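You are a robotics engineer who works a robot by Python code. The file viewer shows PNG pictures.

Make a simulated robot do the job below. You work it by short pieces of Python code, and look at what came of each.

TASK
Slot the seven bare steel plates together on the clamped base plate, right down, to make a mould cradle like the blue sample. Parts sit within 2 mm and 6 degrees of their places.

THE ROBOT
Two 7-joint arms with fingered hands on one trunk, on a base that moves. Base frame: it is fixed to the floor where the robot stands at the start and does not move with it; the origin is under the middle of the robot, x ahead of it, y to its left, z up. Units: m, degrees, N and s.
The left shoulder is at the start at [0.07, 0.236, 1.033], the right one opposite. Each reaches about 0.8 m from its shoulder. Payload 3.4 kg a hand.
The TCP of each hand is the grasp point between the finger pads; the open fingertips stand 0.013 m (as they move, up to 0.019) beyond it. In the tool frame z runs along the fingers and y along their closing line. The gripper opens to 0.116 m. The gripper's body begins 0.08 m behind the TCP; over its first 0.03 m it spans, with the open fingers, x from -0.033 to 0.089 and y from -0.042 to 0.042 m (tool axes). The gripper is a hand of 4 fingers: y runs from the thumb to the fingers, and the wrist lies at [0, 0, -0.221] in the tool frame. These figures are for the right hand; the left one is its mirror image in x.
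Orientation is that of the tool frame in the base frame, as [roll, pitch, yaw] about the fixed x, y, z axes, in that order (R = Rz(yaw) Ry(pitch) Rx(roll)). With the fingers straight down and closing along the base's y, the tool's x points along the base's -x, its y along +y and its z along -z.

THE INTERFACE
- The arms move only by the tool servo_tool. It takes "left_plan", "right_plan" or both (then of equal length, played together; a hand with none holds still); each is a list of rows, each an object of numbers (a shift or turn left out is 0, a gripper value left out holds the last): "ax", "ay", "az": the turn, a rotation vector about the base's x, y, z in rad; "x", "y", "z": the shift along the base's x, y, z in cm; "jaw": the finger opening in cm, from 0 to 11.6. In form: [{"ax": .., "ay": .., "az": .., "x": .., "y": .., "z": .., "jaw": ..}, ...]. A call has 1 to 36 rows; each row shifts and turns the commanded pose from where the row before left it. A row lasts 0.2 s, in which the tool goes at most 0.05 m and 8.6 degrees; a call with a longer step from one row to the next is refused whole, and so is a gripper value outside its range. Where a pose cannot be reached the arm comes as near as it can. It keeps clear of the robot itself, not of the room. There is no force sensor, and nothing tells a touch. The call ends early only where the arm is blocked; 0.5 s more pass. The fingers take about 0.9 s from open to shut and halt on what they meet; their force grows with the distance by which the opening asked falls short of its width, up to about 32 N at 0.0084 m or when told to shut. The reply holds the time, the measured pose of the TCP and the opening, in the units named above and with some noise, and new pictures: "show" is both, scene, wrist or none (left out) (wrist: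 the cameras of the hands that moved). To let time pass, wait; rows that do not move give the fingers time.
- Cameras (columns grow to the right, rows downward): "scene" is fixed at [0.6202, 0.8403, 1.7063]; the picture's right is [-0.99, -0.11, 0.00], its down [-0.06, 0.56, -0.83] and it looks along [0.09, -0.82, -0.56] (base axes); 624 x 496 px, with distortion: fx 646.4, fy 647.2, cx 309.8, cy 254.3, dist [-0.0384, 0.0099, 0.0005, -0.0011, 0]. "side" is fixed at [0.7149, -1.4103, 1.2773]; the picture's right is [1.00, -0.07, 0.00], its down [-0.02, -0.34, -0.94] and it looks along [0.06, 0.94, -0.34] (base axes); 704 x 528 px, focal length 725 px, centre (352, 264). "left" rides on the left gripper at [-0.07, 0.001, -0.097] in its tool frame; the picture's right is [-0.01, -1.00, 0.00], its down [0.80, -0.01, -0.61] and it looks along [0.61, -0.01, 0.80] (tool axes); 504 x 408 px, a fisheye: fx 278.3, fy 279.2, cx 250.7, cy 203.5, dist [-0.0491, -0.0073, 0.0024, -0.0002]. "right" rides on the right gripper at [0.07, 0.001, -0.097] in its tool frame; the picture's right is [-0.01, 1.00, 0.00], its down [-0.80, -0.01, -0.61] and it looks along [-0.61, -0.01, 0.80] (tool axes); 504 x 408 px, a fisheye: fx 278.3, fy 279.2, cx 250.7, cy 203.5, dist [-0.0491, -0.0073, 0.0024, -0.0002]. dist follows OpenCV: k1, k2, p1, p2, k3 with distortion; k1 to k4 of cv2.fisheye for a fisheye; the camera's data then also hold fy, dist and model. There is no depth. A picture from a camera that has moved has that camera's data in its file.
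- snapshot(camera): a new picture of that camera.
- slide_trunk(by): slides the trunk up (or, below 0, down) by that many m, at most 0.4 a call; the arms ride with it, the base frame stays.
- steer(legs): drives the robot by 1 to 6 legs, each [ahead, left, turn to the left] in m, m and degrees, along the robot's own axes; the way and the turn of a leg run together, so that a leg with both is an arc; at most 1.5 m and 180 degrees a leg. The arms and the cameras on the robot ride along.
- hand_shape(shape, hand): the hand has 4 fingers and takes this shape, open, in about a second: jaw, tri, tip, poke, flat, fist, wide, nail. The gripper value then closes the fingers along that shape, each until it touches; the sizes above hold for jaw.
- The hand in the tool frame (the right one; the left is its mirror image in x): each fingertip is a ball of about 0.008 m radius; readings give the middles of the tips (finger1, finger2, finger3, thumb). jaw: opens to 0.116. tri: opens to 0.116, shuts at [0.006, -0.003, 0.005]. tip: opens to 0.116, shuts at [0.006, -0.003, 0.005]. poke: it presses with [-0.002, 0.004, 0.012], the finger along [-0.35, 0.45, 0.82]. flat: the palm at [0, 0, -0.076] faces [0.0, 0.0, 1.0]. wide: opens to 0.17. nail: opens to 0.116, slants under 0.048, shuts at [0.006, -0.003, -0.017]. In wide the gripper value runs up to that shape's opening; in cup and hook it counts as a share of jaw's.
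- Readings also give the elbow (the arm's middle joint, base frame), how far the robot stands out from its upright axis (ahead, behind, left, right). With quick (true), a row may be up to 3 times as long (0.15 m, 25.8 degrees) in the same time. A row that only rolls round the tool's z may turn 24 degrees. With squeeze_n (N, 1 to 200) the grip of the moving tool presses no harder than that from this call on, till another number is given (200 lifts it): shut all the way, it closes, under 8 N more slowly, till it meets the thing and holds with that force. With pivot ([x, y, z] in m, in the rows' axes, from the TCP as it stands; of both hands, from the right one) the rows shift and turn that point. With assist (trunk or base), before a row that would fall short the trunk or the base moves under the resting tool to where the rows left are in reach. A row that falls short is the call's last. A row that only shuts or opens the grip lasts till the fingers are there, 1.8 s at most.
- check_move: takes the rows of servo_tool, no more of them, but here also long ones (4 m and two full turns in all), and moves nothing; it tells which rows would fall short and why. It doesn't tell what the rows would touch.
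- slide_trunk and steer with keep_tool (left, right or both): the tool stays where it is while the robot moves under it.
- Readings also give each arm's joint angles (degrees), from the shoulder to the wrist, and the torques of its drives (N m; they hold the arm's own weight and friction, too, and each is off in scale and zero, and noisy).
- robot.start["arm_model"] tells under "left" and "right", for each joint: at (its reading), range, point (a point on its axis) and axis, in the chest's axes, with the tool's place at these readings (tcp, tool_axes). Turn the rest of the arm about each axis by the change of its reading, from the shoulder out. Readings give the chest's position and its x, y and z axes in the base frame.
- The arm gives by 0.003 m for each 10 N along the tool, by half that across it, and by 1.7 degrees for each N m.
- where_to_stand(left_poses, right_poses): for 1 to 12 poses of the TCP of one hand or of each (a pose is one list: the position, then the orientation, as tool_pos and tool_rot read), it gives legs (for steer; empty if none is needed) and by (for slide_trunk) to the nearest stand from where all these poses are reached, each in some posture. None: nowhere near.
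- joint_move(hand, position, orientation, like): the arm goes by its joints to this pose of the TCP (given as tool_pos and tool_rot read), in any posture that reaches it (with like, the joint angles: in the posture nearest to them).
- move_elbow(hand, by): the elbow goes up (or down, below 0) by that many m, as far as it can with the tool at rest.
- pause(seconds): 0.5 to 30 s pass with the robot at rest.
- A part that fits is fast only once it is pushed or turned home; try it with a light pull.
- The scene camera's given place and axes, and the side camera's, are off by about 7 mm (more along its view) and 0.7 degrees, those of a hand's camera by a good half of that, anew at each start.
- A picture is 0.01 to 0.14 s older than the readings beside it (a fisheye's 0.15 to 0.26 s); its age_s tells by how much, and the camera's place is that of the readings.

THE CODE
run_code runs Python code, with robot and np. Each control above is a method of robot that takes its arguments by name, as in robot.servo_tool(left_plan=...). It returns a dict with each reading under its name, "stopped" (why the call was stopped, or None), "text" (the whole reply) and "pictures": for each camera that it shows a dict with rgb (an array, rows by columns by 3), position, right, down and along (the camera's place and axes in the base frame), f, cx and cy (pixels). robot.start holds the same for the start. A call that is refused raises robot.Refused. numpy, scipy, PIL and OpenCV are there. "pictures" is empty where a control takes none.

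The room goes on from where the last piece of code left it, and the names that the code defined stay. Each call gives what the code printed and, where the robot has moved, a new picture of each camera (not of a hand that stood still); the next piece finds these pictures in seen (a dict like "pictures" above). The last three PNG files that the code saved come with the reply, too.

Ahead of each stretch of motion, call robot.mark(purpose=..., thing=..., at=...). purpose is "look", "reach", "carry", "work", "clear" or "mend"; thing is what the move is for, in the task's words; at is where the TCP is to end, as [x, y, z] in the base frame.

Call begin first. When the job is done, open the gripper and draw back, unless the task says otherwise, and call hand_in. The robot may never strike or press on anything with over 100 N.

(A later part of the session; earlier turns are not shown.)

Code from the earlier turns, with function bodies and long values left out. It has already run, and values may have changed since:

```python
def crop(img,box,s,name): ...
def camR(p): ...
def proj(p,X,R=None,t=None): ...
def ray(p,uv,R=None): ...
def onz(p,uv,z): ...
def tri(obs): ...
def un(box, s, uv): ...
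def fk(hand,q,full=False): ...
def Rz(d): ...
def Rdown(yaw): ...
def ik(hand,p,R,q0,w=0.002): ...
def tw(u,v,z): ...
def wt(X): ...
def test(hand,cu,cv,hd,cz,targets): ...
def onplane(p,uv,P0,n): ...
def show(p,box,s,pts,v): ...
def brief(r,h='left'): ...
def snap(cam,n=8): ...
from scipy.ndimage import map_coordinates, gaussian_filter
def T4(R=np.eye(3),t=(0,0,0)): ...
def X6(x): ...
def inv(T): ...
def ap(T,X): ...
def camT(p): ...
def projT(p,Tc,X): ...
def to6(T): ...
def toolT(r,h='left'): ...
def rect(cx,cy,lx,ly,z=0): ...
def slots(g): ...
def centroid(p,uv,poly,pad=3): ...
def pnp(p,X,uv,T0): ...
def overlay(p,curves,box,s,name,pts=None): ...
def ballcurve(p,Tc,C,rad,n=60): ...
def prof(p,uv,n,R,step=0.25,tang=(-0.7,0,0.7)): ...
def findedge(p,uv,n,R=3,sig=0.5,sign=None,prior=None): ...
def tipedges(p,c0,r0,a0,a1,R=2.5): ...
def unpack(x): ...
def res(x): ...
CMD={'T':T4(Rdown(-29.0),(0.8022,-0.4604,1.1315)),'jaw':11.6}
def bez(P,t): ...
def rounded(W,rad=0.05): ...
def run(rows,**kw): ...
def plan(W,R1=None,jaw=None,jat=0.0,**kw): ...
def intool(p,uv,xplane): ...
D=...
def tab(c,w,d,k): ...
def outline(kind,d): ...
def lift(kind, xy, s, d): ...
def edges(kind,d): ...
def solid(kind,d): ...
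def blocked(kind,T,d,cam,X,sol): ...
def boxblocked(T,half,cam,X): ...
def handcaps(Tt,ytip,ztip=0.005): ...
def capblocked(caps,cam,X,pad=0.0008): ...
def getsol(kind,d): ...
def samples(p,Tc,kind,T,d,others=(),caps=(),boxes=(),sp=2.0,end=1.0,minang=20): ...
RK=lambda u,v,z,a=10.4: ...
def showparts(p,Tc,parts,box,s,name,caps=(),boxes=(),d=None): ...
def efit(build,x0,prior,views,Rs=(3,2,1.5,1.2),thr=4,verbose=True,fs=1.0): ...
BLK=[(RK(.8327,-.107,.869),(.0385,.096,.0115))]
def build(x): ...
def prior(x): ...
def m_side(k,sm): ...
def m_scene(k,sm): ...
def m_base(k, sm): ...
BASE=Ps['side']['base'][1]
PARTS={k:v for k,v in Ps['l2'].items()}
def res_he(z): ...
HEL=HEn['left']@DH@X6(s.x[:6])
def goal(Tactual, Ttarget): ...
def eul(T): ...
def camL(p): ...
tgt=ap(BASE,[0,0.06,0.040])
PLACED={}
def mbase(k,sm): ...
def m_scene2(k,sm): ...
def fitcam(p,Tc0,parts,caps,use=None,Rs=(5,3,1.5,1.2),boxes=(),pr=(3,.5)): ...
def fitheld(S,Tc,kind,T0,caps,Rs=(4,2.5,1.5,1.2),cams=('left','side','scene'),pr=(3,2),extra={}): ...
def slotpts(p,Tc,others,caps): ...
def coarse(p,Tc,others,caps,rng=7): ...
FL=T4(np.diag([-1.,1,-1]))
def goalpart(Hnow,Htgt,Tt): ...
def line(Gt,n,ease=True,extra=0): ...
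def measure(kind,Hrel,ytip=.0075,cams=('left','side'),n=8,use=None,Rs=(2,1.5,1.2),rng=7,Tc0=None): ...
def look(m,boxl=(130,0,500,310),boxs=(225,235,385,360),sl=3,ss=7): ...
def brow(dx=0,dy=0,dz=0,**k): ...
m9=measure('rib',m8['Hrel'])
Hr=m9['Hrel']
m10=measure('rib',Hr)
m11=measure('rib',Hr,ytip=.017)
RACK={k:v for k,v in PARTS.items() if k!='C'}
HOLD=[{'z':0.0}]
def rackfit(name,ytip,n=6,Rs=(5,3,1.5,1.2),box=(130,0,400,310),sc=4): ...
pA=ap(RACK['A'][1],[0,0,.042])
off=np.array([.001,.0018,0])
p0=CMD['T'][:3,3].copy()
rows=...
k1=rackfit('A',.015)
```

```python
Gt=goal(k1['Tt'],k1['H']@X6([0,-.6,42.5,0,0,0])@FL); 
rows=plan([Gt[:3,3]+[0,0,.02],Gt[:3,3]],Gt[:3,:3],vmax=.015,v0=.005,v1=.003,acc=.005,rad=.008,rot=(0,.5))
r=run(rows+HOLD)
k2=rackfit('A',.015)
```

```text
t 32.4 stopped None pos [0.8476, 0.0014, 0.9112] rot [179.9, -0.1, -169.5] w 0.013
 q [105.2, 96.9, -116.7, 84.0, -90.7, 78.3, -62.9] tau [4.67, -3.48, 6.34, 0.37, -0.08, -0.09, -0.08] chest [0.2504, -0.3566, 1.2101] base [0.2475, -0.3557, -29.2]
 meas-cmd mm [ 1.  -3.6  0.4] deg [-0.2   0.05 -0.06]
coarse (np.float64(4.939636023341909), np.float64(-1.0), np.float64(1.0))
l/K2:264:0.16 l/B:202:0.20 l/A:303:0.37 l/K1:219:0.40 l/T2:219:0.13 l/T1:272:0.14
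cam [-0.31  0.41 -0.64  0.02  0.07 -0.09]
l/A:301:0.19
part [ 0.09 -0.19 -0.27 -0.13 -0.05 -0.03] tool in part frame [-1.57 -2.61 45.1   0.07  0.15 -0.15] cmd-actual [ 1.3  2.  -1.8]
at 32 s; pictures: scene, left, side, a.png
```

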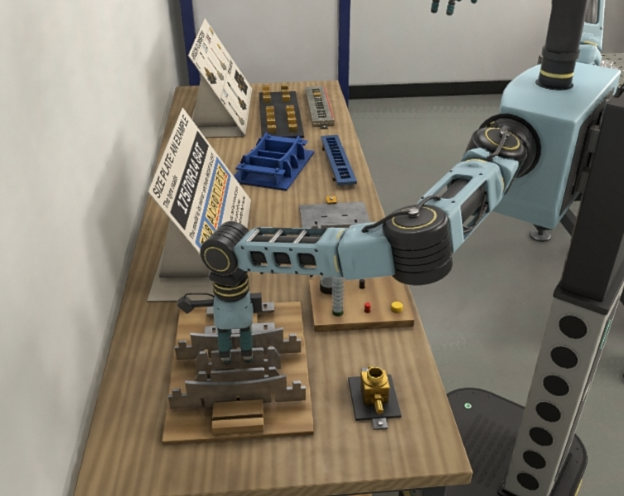

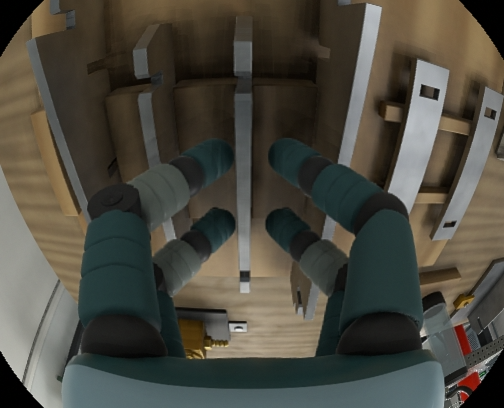

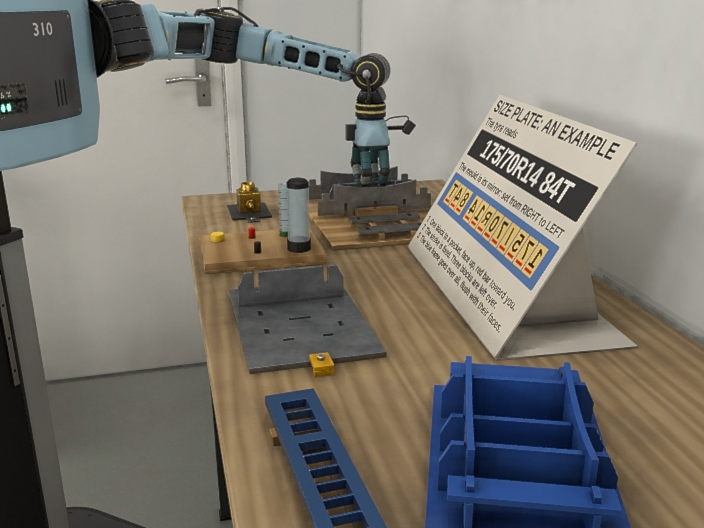

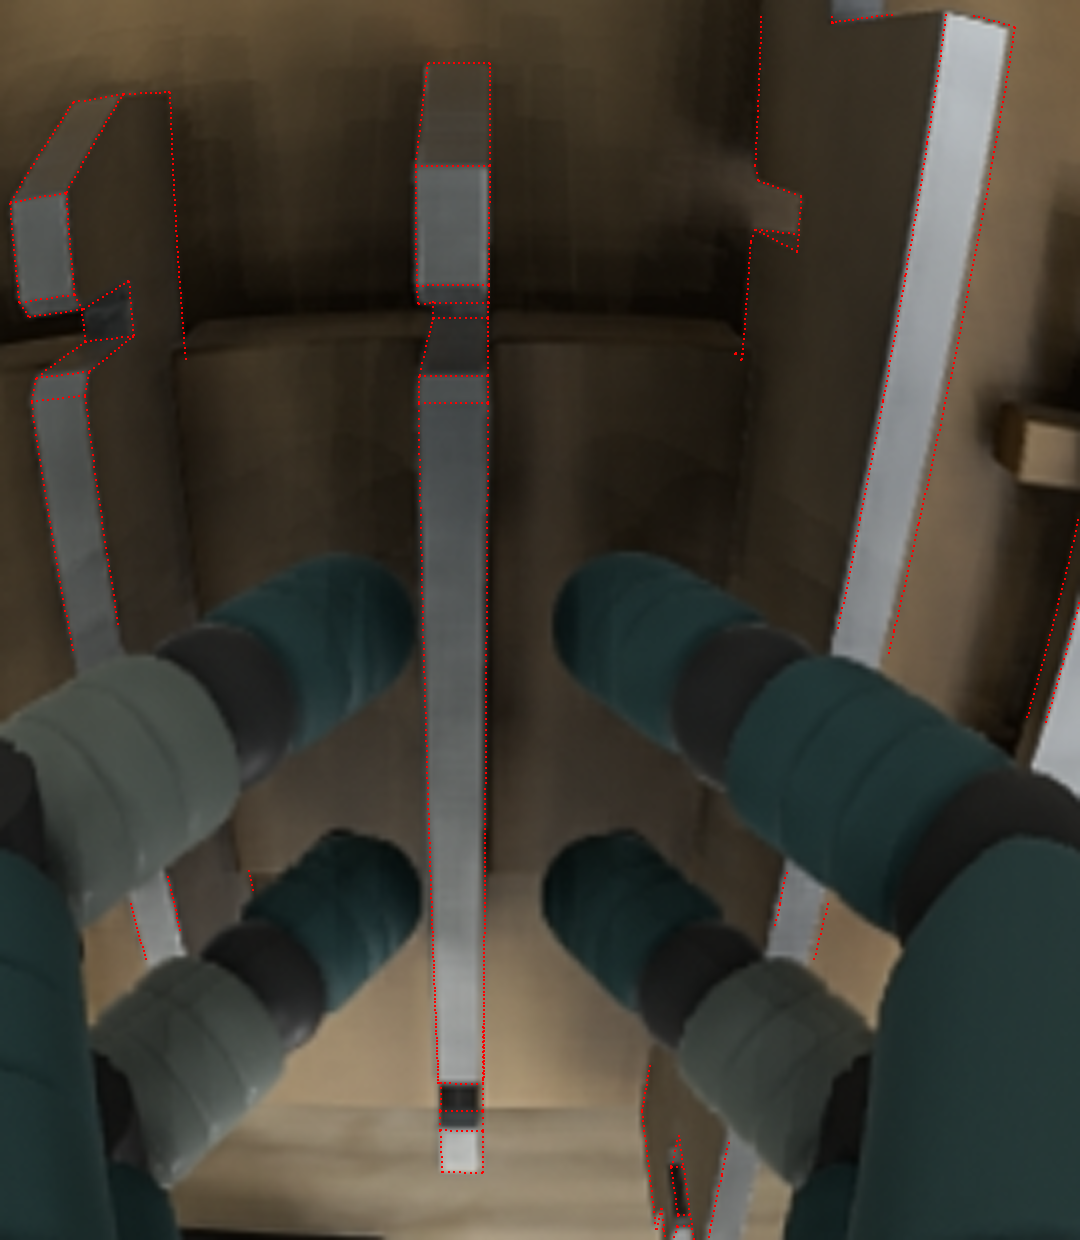

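```python
print(k2['p']['age_s'])
r=robot.pause(seconds=0.6); brief(r)
k3=rackfit('A',.015)
```

```text
0.213
t 33.0 stopped None pos [0.8475, 0.0016, 0.911] rot [179.9, 0.0, -169.5] w 0.013
 q [105.2, 96.9, -116.7, 84.0, -90.7, 78.2, -62.9] tau [5.12, -3.23, 6.11, 0.58, -0.11, -0.05, 0.0] chest [0.2503, -0.3566, 1.2101] base [0.2475, -0.3557, -29.2]
coarse (np.float64(5.007698694178884), np.float64(-0.5), np.float64(1.5))
l/K2:255:0.21 l/B:201:0.19 l/A:319:0.29 l/K1:212:0.42 l/T2:220:0.14 l/T1:269:0.13
cam [ 0.01 -0.02  1.14  0.1   0.09 -0.06]
l/A:319:0.18
part [ 0.06  0.09 -0.15  0.11 -0.02 -0.09] tool in part frame [-1.66 -2.5  43.06 -0.23 -0.01 -0.08] cmd-actual [1.5 1.9 0.1]
at 33 s; pictures: scene, side, a.png
```

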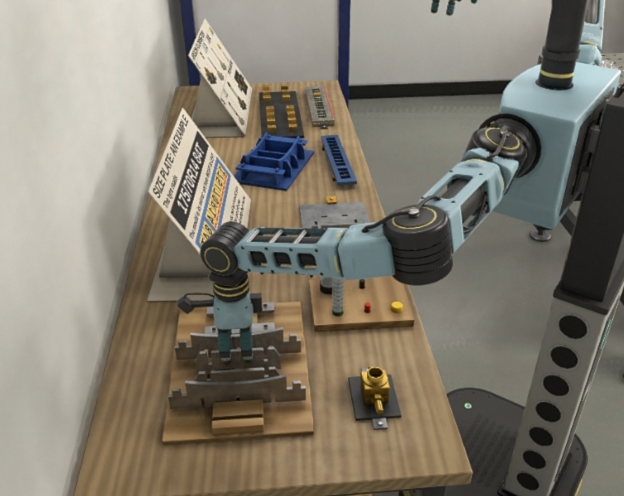

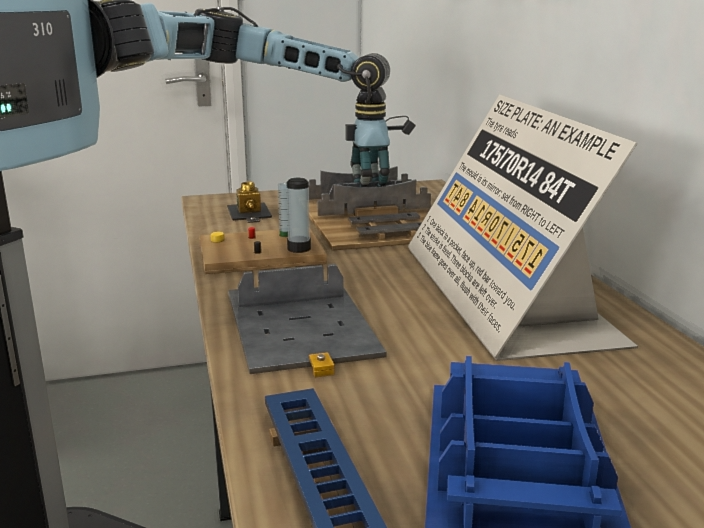

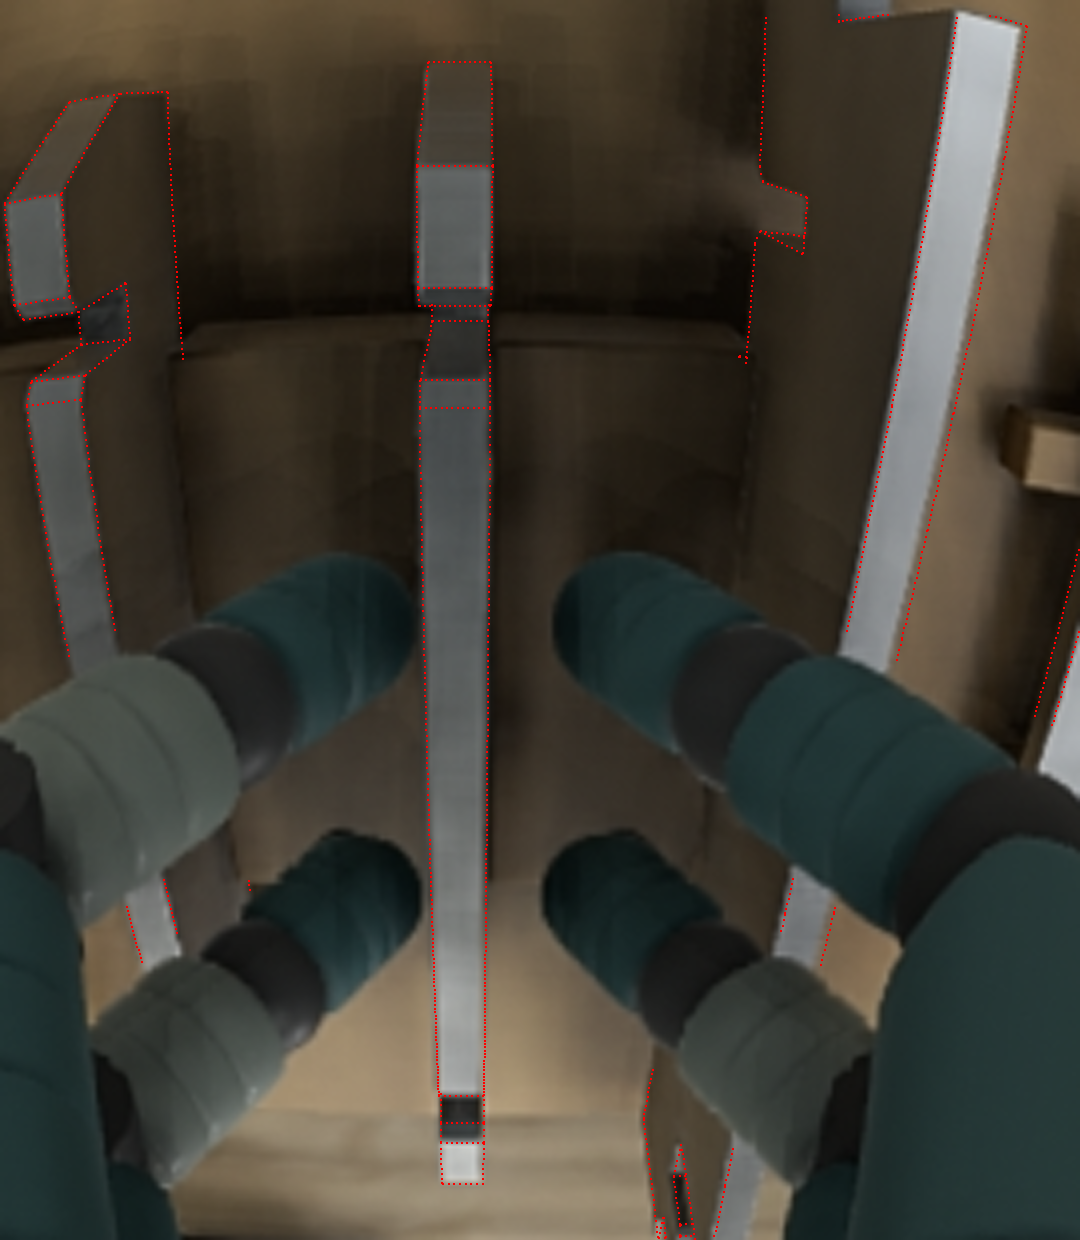

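```python
v=k3['H'][:3,:3]@np.array([0.8,1.8,0])/10
r=run([dict(x=float(v[0]),y=float(v[1]))]+[{'jaw':0.0}]); print(r['left_fingertips'])
p=snap('left',6); crop(p['rgb'],(170,0,340,310),4,'a.png')
```

```text
t 34.3 stopped None pos [0.8471, 0.0035, 0.9105] rot [179.9, -0.1, -169.5] w 0.0014
 q [105.1, 96.9, -116.8, 83.5, -90.6, 78.0, -63.4] tau [4.58, -4.34, 6.66, 0.79, -0.17, -0.12, 0.0] chest [0.2504, -0.3565, 1.2101] base [0.2475, -0.3557, -29.2]
 meas-cmd mm [ 0.1 -3.4 -0.3] deg [-0.2   0.05 -0.06]
[[-0.0198, 0.0075, 0.0037], [0.0184, 0.0084, 0.0044], [0.0189, -0.0065, 0.004], [-0.0187, -0.0068, 0.0047]]
at 34 s; pictures: scene, left, side, a.png
```

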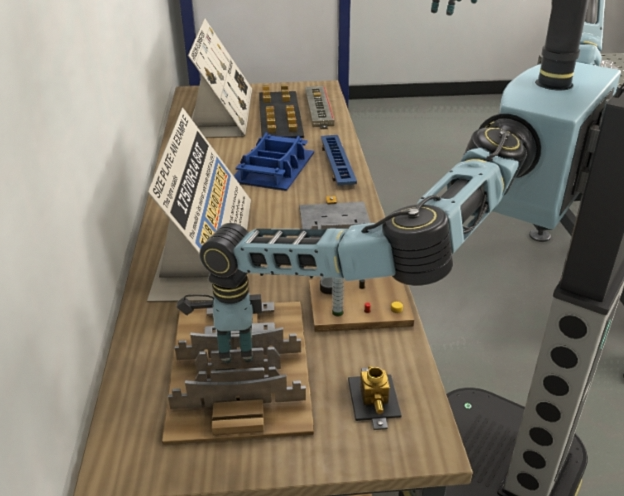

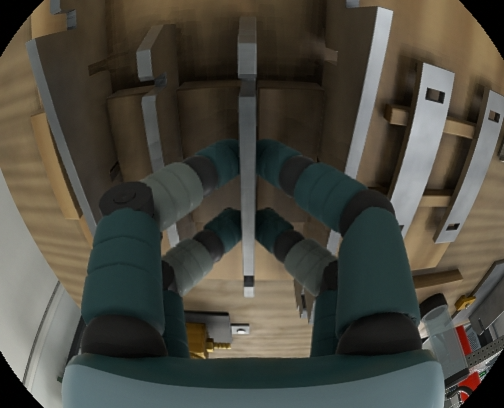

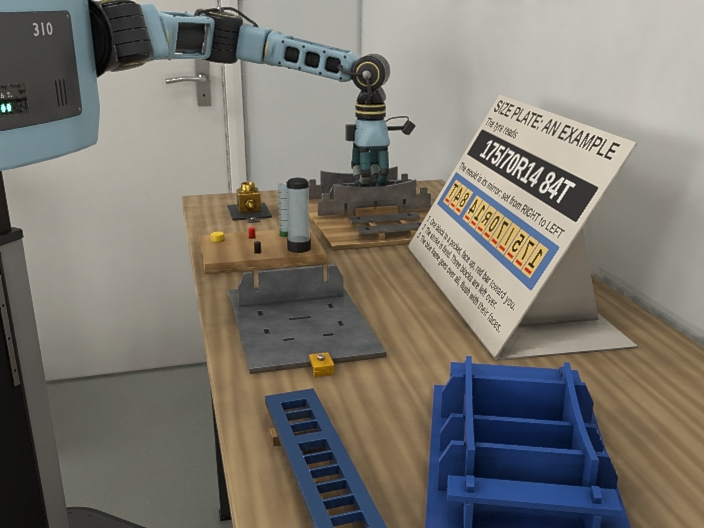

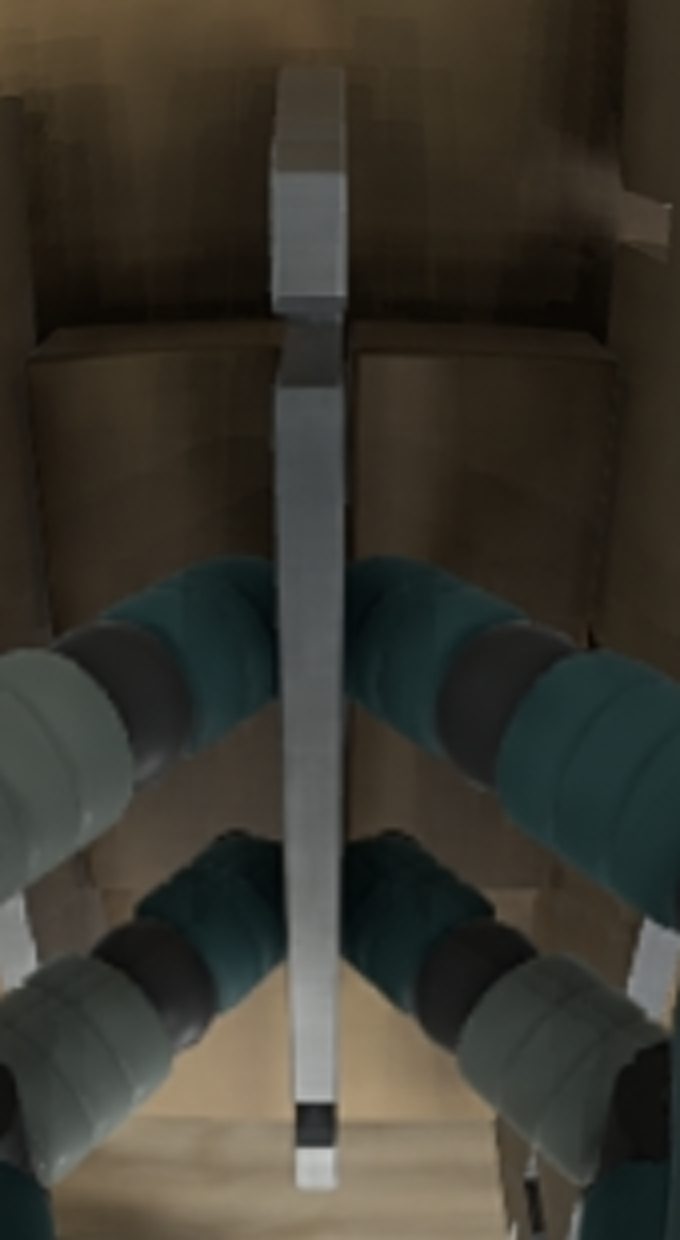

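```python
del RACK['A']
p0=CMD['T'][:3,3].copy(); Tg=BASE@X6([-1.0,-62.3,43,0.6,0.3,-1.1])@FL; tgt=Tg[:3,3]
robot.mark(purpose='carry',thing='second tall steel cross plate',at=[float(a) for a in tgt])
rows=plan([p0+[0,0,.125],(0.80,-0.16,1.07),(0.735,-0.37,1.07),tgt+[0,0,.115],tgt+[0,0,.015]],Tg[:3,:3],v0=.005,v1=.005,acc=.009,rad=[.06,.08,.08,.05],rot=(.2,.8))
print(len(rows),robot.check_move(left_plan=rows)['text'])
r=run(rows+HOLD*3)
HrelA=inv(HEL)@FL@X6([1,0,-43,-.8,-.3,1.0])
m=measure('rib',HrelA,Rs=(3,2,1.5,1.2)); look(m,(60,0,430,310))
```

```text
22 every row is in reach
left fingertips at the last pose, as now bent (base frame): [[0.733, -0.557, 0.912], [0.696, -0.564, 0.912], [0.698, -0.579, 0.912], [0.735, -0.571, 0.912]]
t 40.1 stopped None pos [0.7161, -0.5687, 0.9179] rot [179.3, -0.5, -169.9] w 0.0016
 q [91.8, 15.7, -105.6, 76.7, -84.3, 76.2, 9.1] tau [15.18, 0.25, 6.9, -0.08, -0.08, 0.02, -0.03] chest [0.2501, -0.3588, 1.2095] base [0.2475, -0.3557, -29.2]
 meas-cmd mm [ 0.4 -3.7  2.2] deg [0.07 0.21 0.23]
coarse (np.float64(11.351857673171084), np.float64(1.5), np.float64(2.5))
l/base:377:0.10
tool [ -1.42 -61.08  57.64   0.34   0.15  -0.71] cmd [ -1.  -62.3  58.    0.6   0.3  -1.1]
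left/h:336:0.23 side/h:156:0.24
held [ -0.1  -59.99  15.29   0.49   0.08  -0.47] slip [ 0.44  0.84  0.65  0.96  0.22 -0.76] sd [0.05 0.1  0.05 0.11 0.05 0.02]
at 40 s; pictures: scene, left, side, a.png, b.png
```

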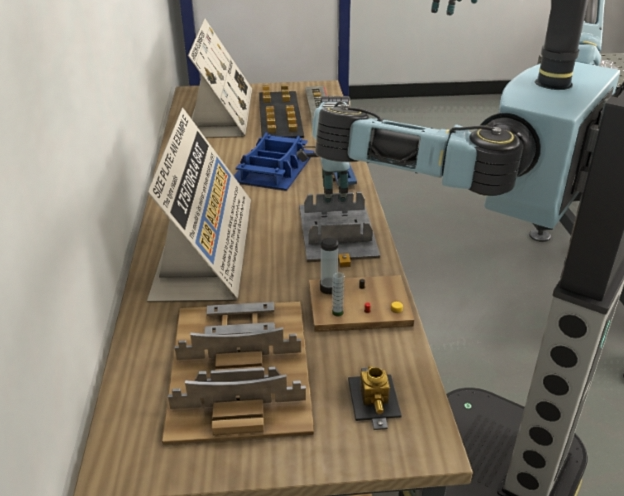

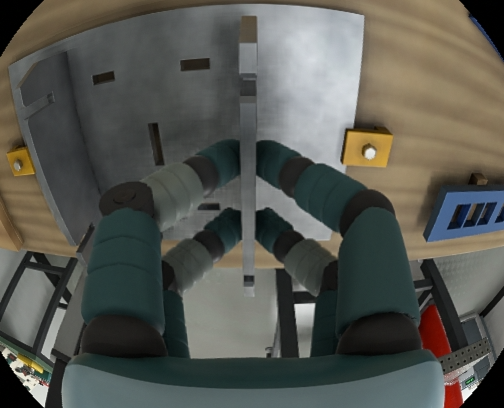

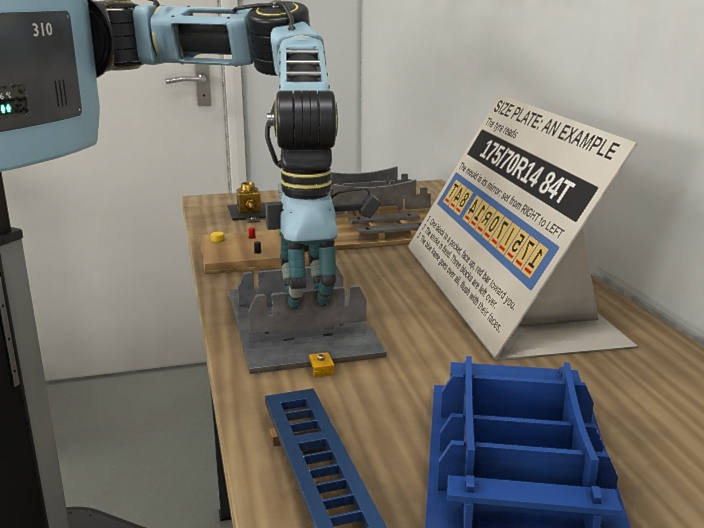

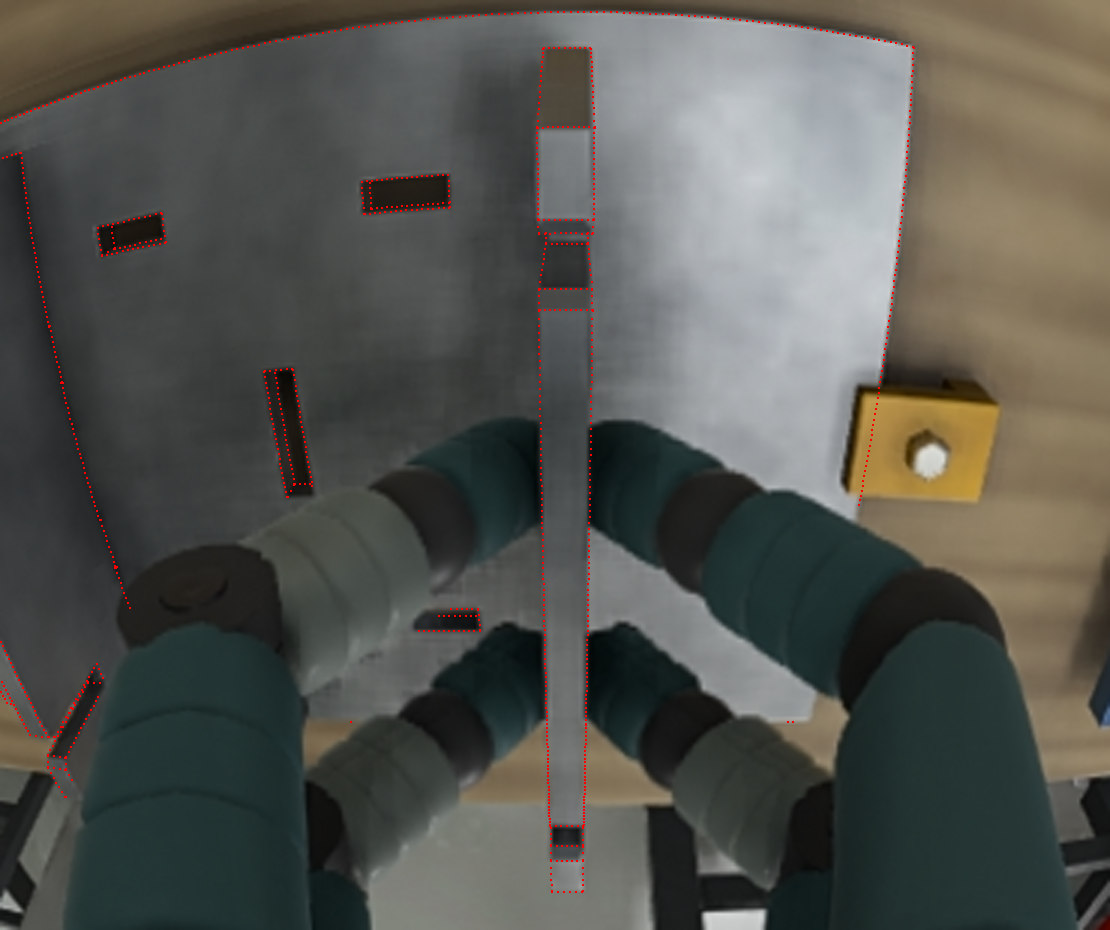

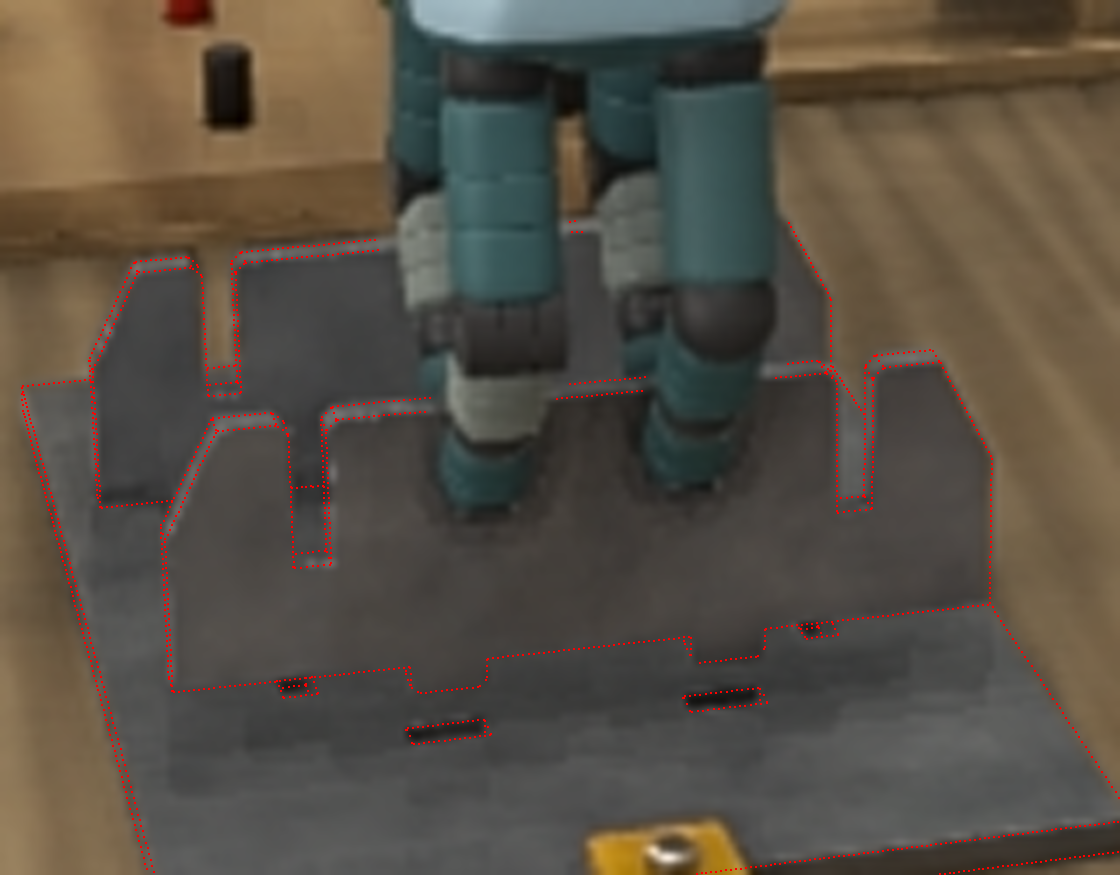

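```python
Gt=goalpart(m['H'],BASE@X6([0,-60,7.0,0.15,0,0]),m['Tt'])
r=run(line(Gt,3,extra=3))
m=measure('rib',m['Hrel']); look(m,(100,0,330,230),sl=5)
```

```text
t 41.3 stopped None pos [0.7157, -0.5673, 0.9085] rot [179.7, -0.5, -169.4] w 0.0016
 q [91.1, 16.0, -105.9, 77.1, -84.9, 75.1, 9.8] tau [14.6, -0.5, 7.07, -0.12, -0.12, 0.01, 0.03] chest [0.2501, -0.3588, 1.2095] base [0.2475, -0.3557, -29.2]
 meas-cmd mm [ 0.  -2.6  1.1] deg [-0.01  0.28  0.26]
coarse (np.float64(10.813607321679717), np.float64(2.0), np.float64(4.0))
l/base:369:0.11
tool [ -1.27 -59.7   50.42  -0.09   0.22  -0.21] cmd [ -0.95 -62.07  49.72   0.26   0.22  -0.63]
left/h:332:0.25 side/h:167:0.18
held [ -0.39 -59.04   7.68  -0.06   0.41   0.03] slip [-0.38 -0.12 -0.38 -0.12  0.27  0.  ] sd [0.07 0.1  0.07 0.11 0.06 0.02]
at 41 s; pictures: scene, left, side, a.png, b.png
```

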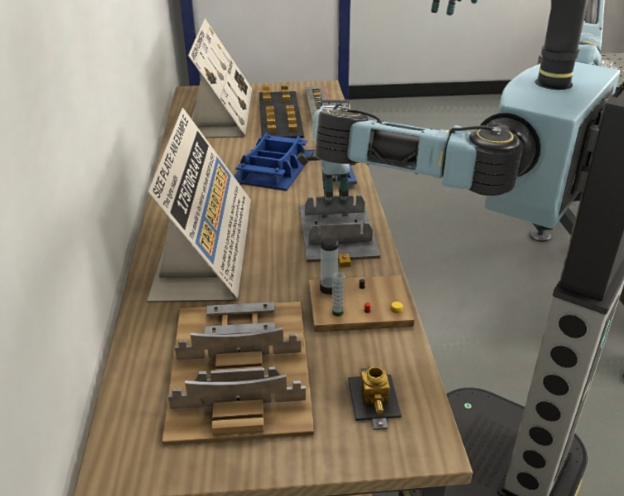

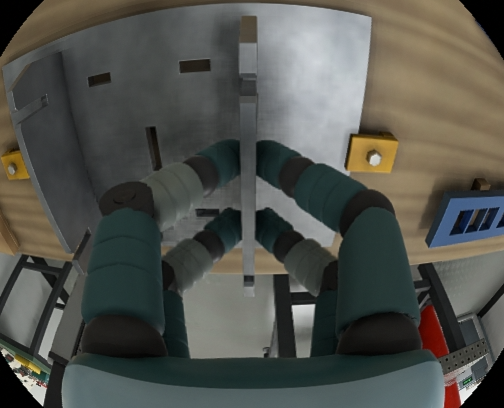

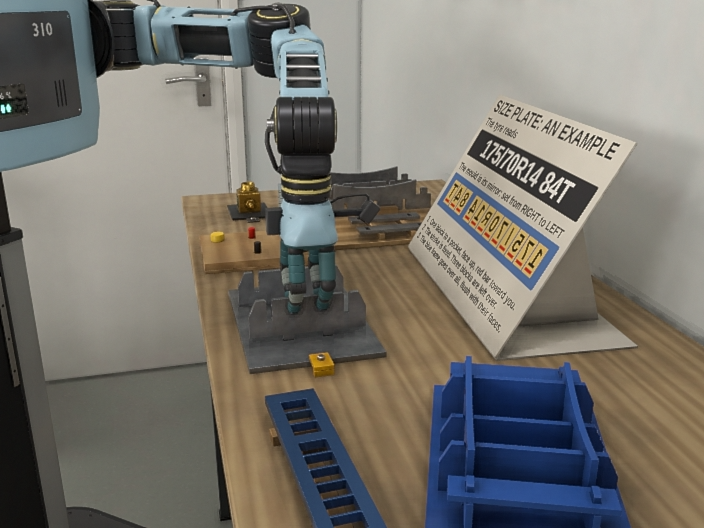

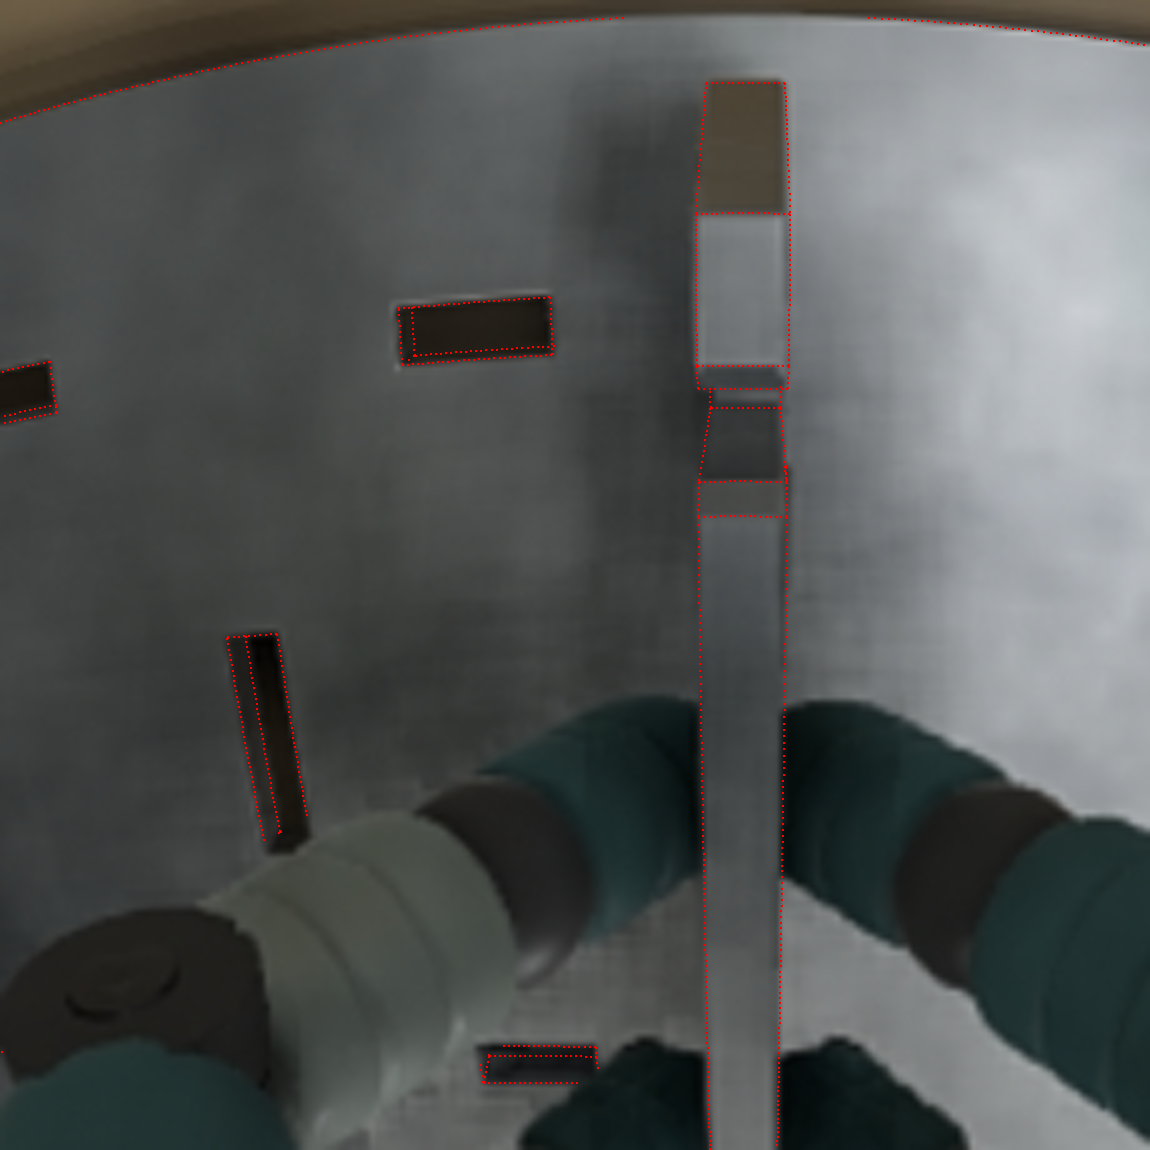

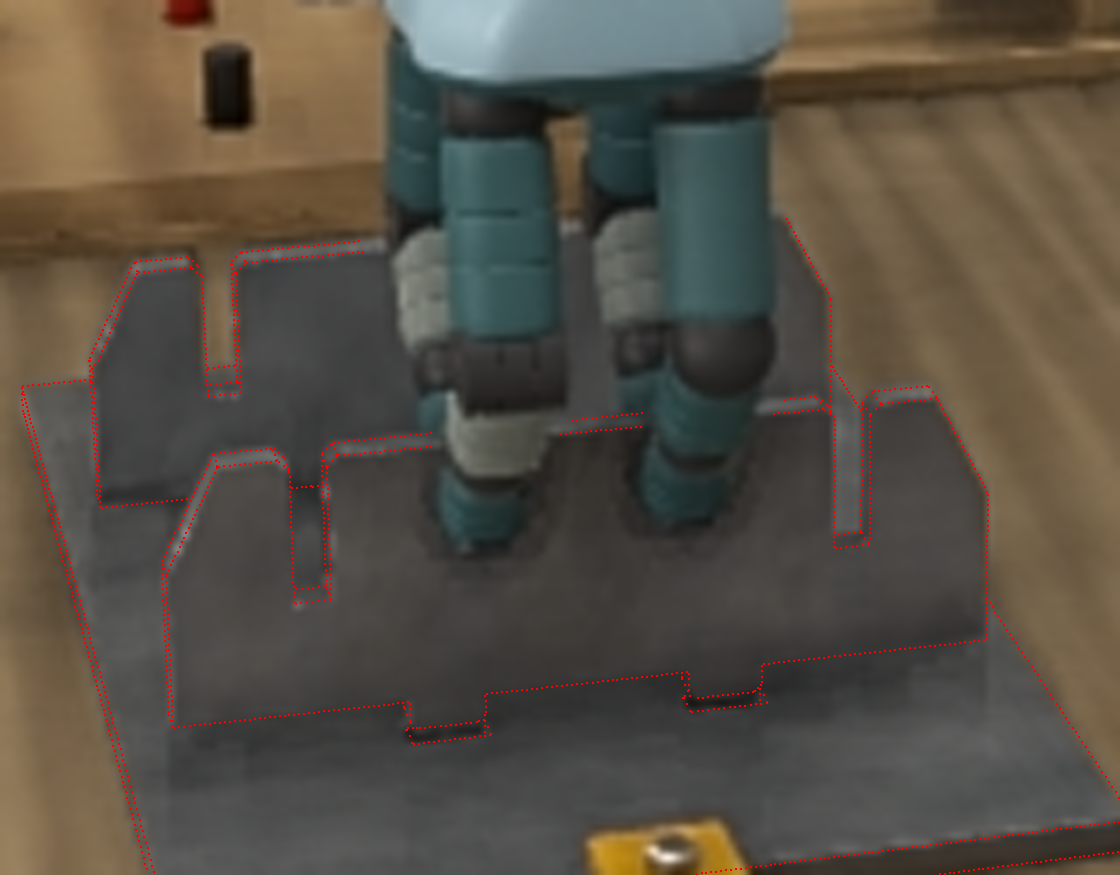

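```python
robot.mark(purpose='work',thing='second tall steel cross plate',at=[float(a) for a in tgt])
r=run([brow(dy=-.9,dx=.2,dz=-.5),brow(dz=-.8),brow(dz=-1.4),brow(dz=-1.8)]+HOLD*3)
m=measure('rib',m['Hrel']); look(m,(100,0,330,230),sl=5)
```

```text
t 42.8 stopped None pos [0.7156, -0.5694, 0.9032] rot [179.7, -0.5, -169.4] w 0.0017
 q [90.6, 15.5, -106.1, 76.3, -85.1, 74.8, 9.5] tau [14.56, -0.73, 7.2, -0.35, -0.15, -0.2, -0.02] chest [0.25, -0.3586, 1.2095] base [0.2475, -0.3557, -29.2]
 meas-cmd mm [-0.5 -3.8  0.3] deg [-0.01  0.28  0.26]
coarse (np.float64(9.71478649674497), np.float64(2.5), np.float64(4.5))
l/base:343:0.11
tool [ -0.73 -61.01  46.16  -0.06   0.36  -0.21] cmd [ -0.75 -62.97  45.22   0.26   0.22  -0.63]
left/h:325:0.23 side/h:151:0.24
held [ -0.26 -60.49   3.09  -0.1    0.82   0.07] slip [-0.3  -0.17 -0.33 -0.07  0.27  0.04] sd [0.07 0.09 0.07 0.11 0.06 0.02]
at 43 s; pictures: scene, left, side, a.png, b.png
```

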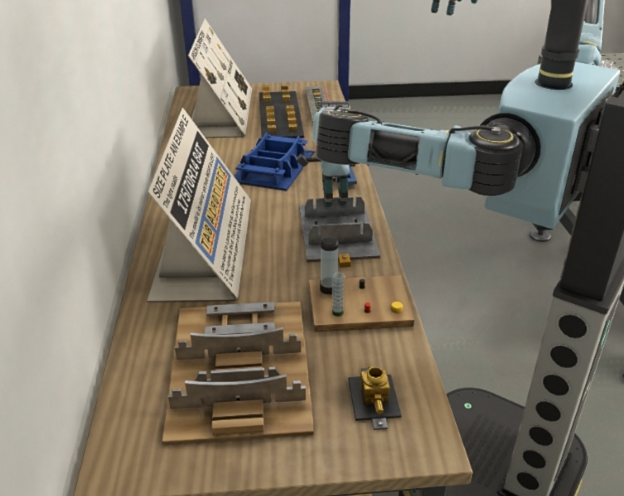

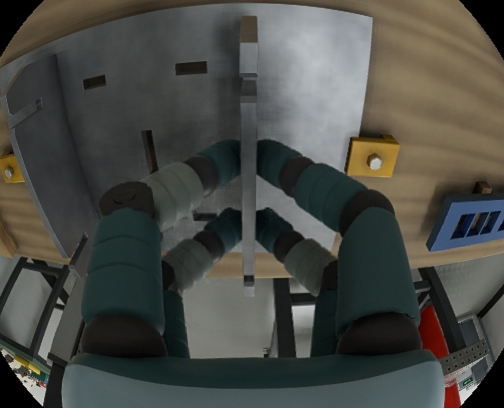

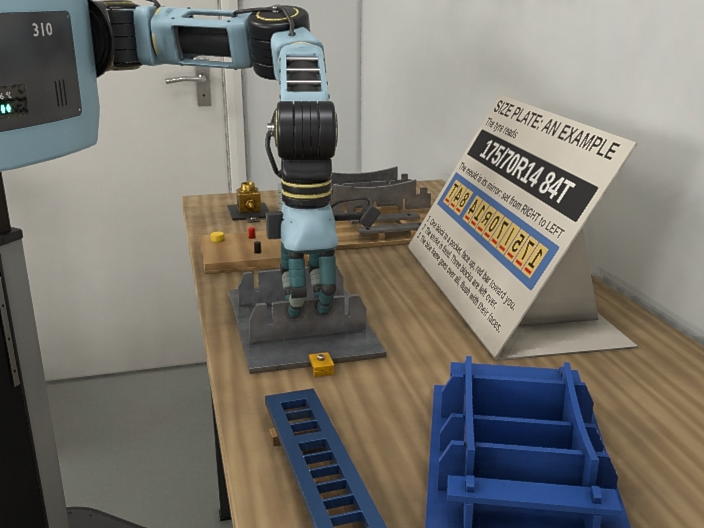

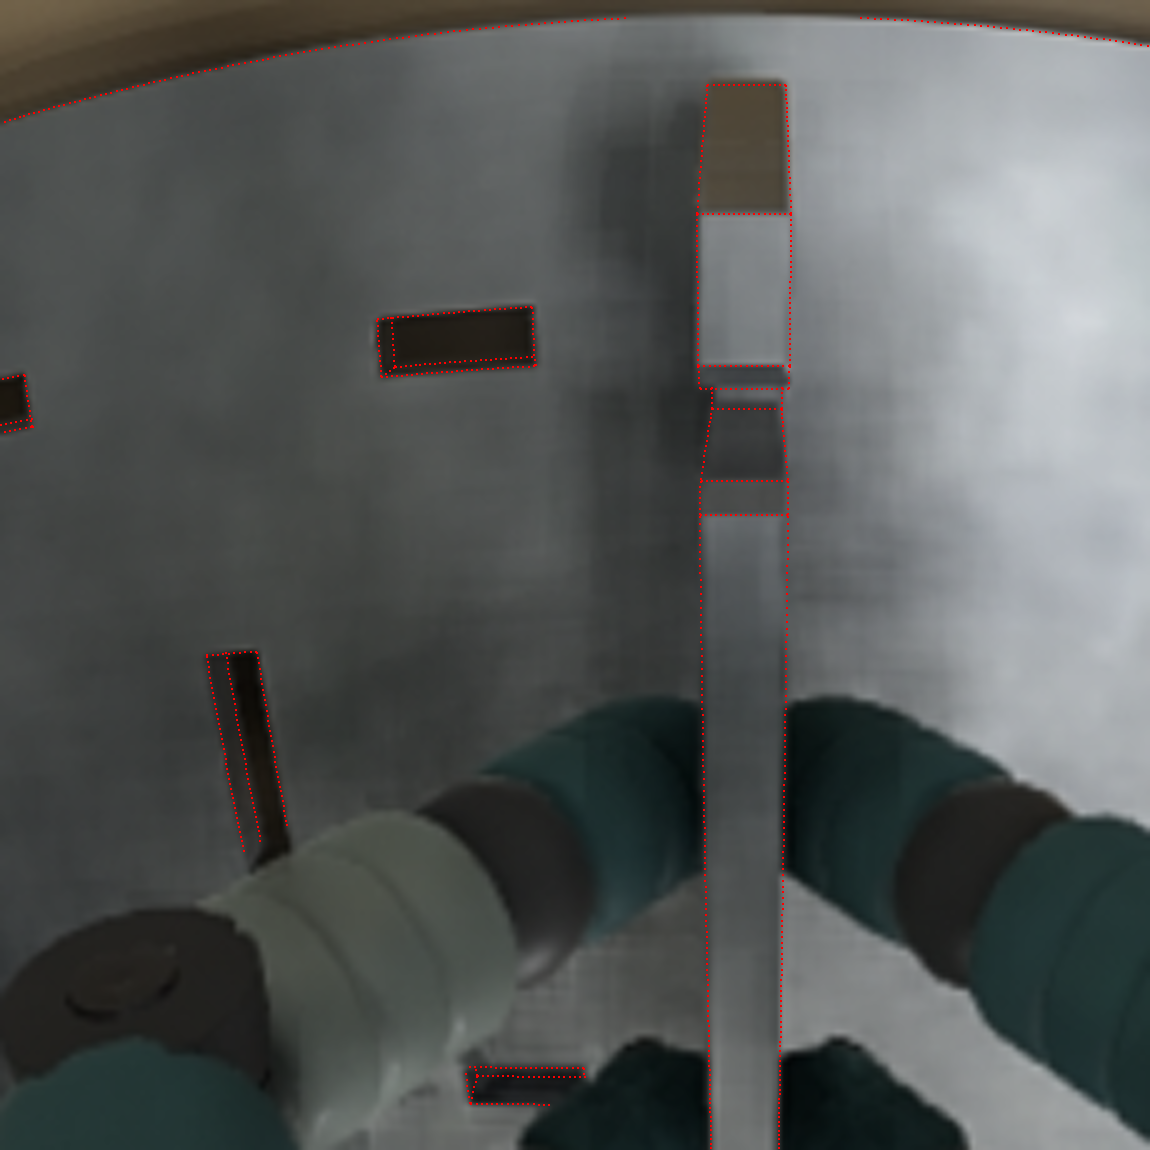

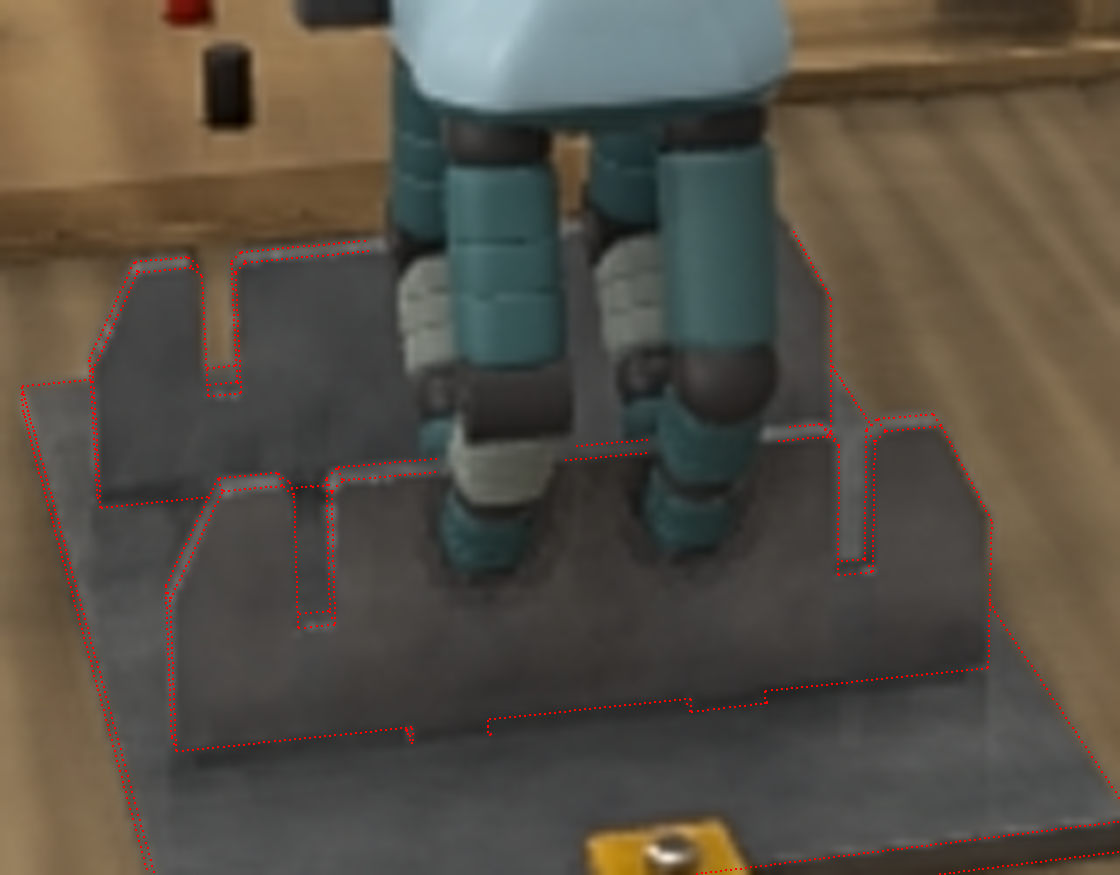

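```python
r=run([brow(dy=.2,dz=-2),brow(dz=-2.5),brow(dz=-2)]+HOLD*3)
m=measure('rib',HrelA@X6([.44,.6,.65,.8,.22,-.76])); look(m,(100,0,330,230),sl=5)
```

```text
t 44.2 stopped None pos [0.7171, -0.5686, 0.9008] rot [179.9, -0.4, -169.3] w 0.0014
 q [90.1, 15.4, -106.3, 75.9, -85.5, 74.3, 9.3] tau [10.48, 0.27, 3.77, -0.04, -0.26, -0.02, -0.05] chest [0.249, -0.3584, 1.2107] base [0.2475, -0.3557, -29.2]
 meas-cmd mm [ 1.1 -3.2  4.4] deg [-0.19  0.15  0.36]
coarse (np.float64(8.602781278552072), np.float64(0.5), np.float64(4.0))
l/base:324:0.12
tool [ -1.   -60.85  42.57  -0.22   0.07  -0.22] cmd [ -0.75 -62.77  38.72   0.26   0.22  -0.63]
left/h:335:0.36 side/h:158:0.18
held [  0.08 -60.27   0.05   0.08   0.16   0.04] slip [-0.3   0.14 -0.16  0.3   0.16  0.02] sd [0.07 0.1  0.07 0.12 0.06 0.02]
at 44 s; pictures: scene, left, side, a.png, b.png
```

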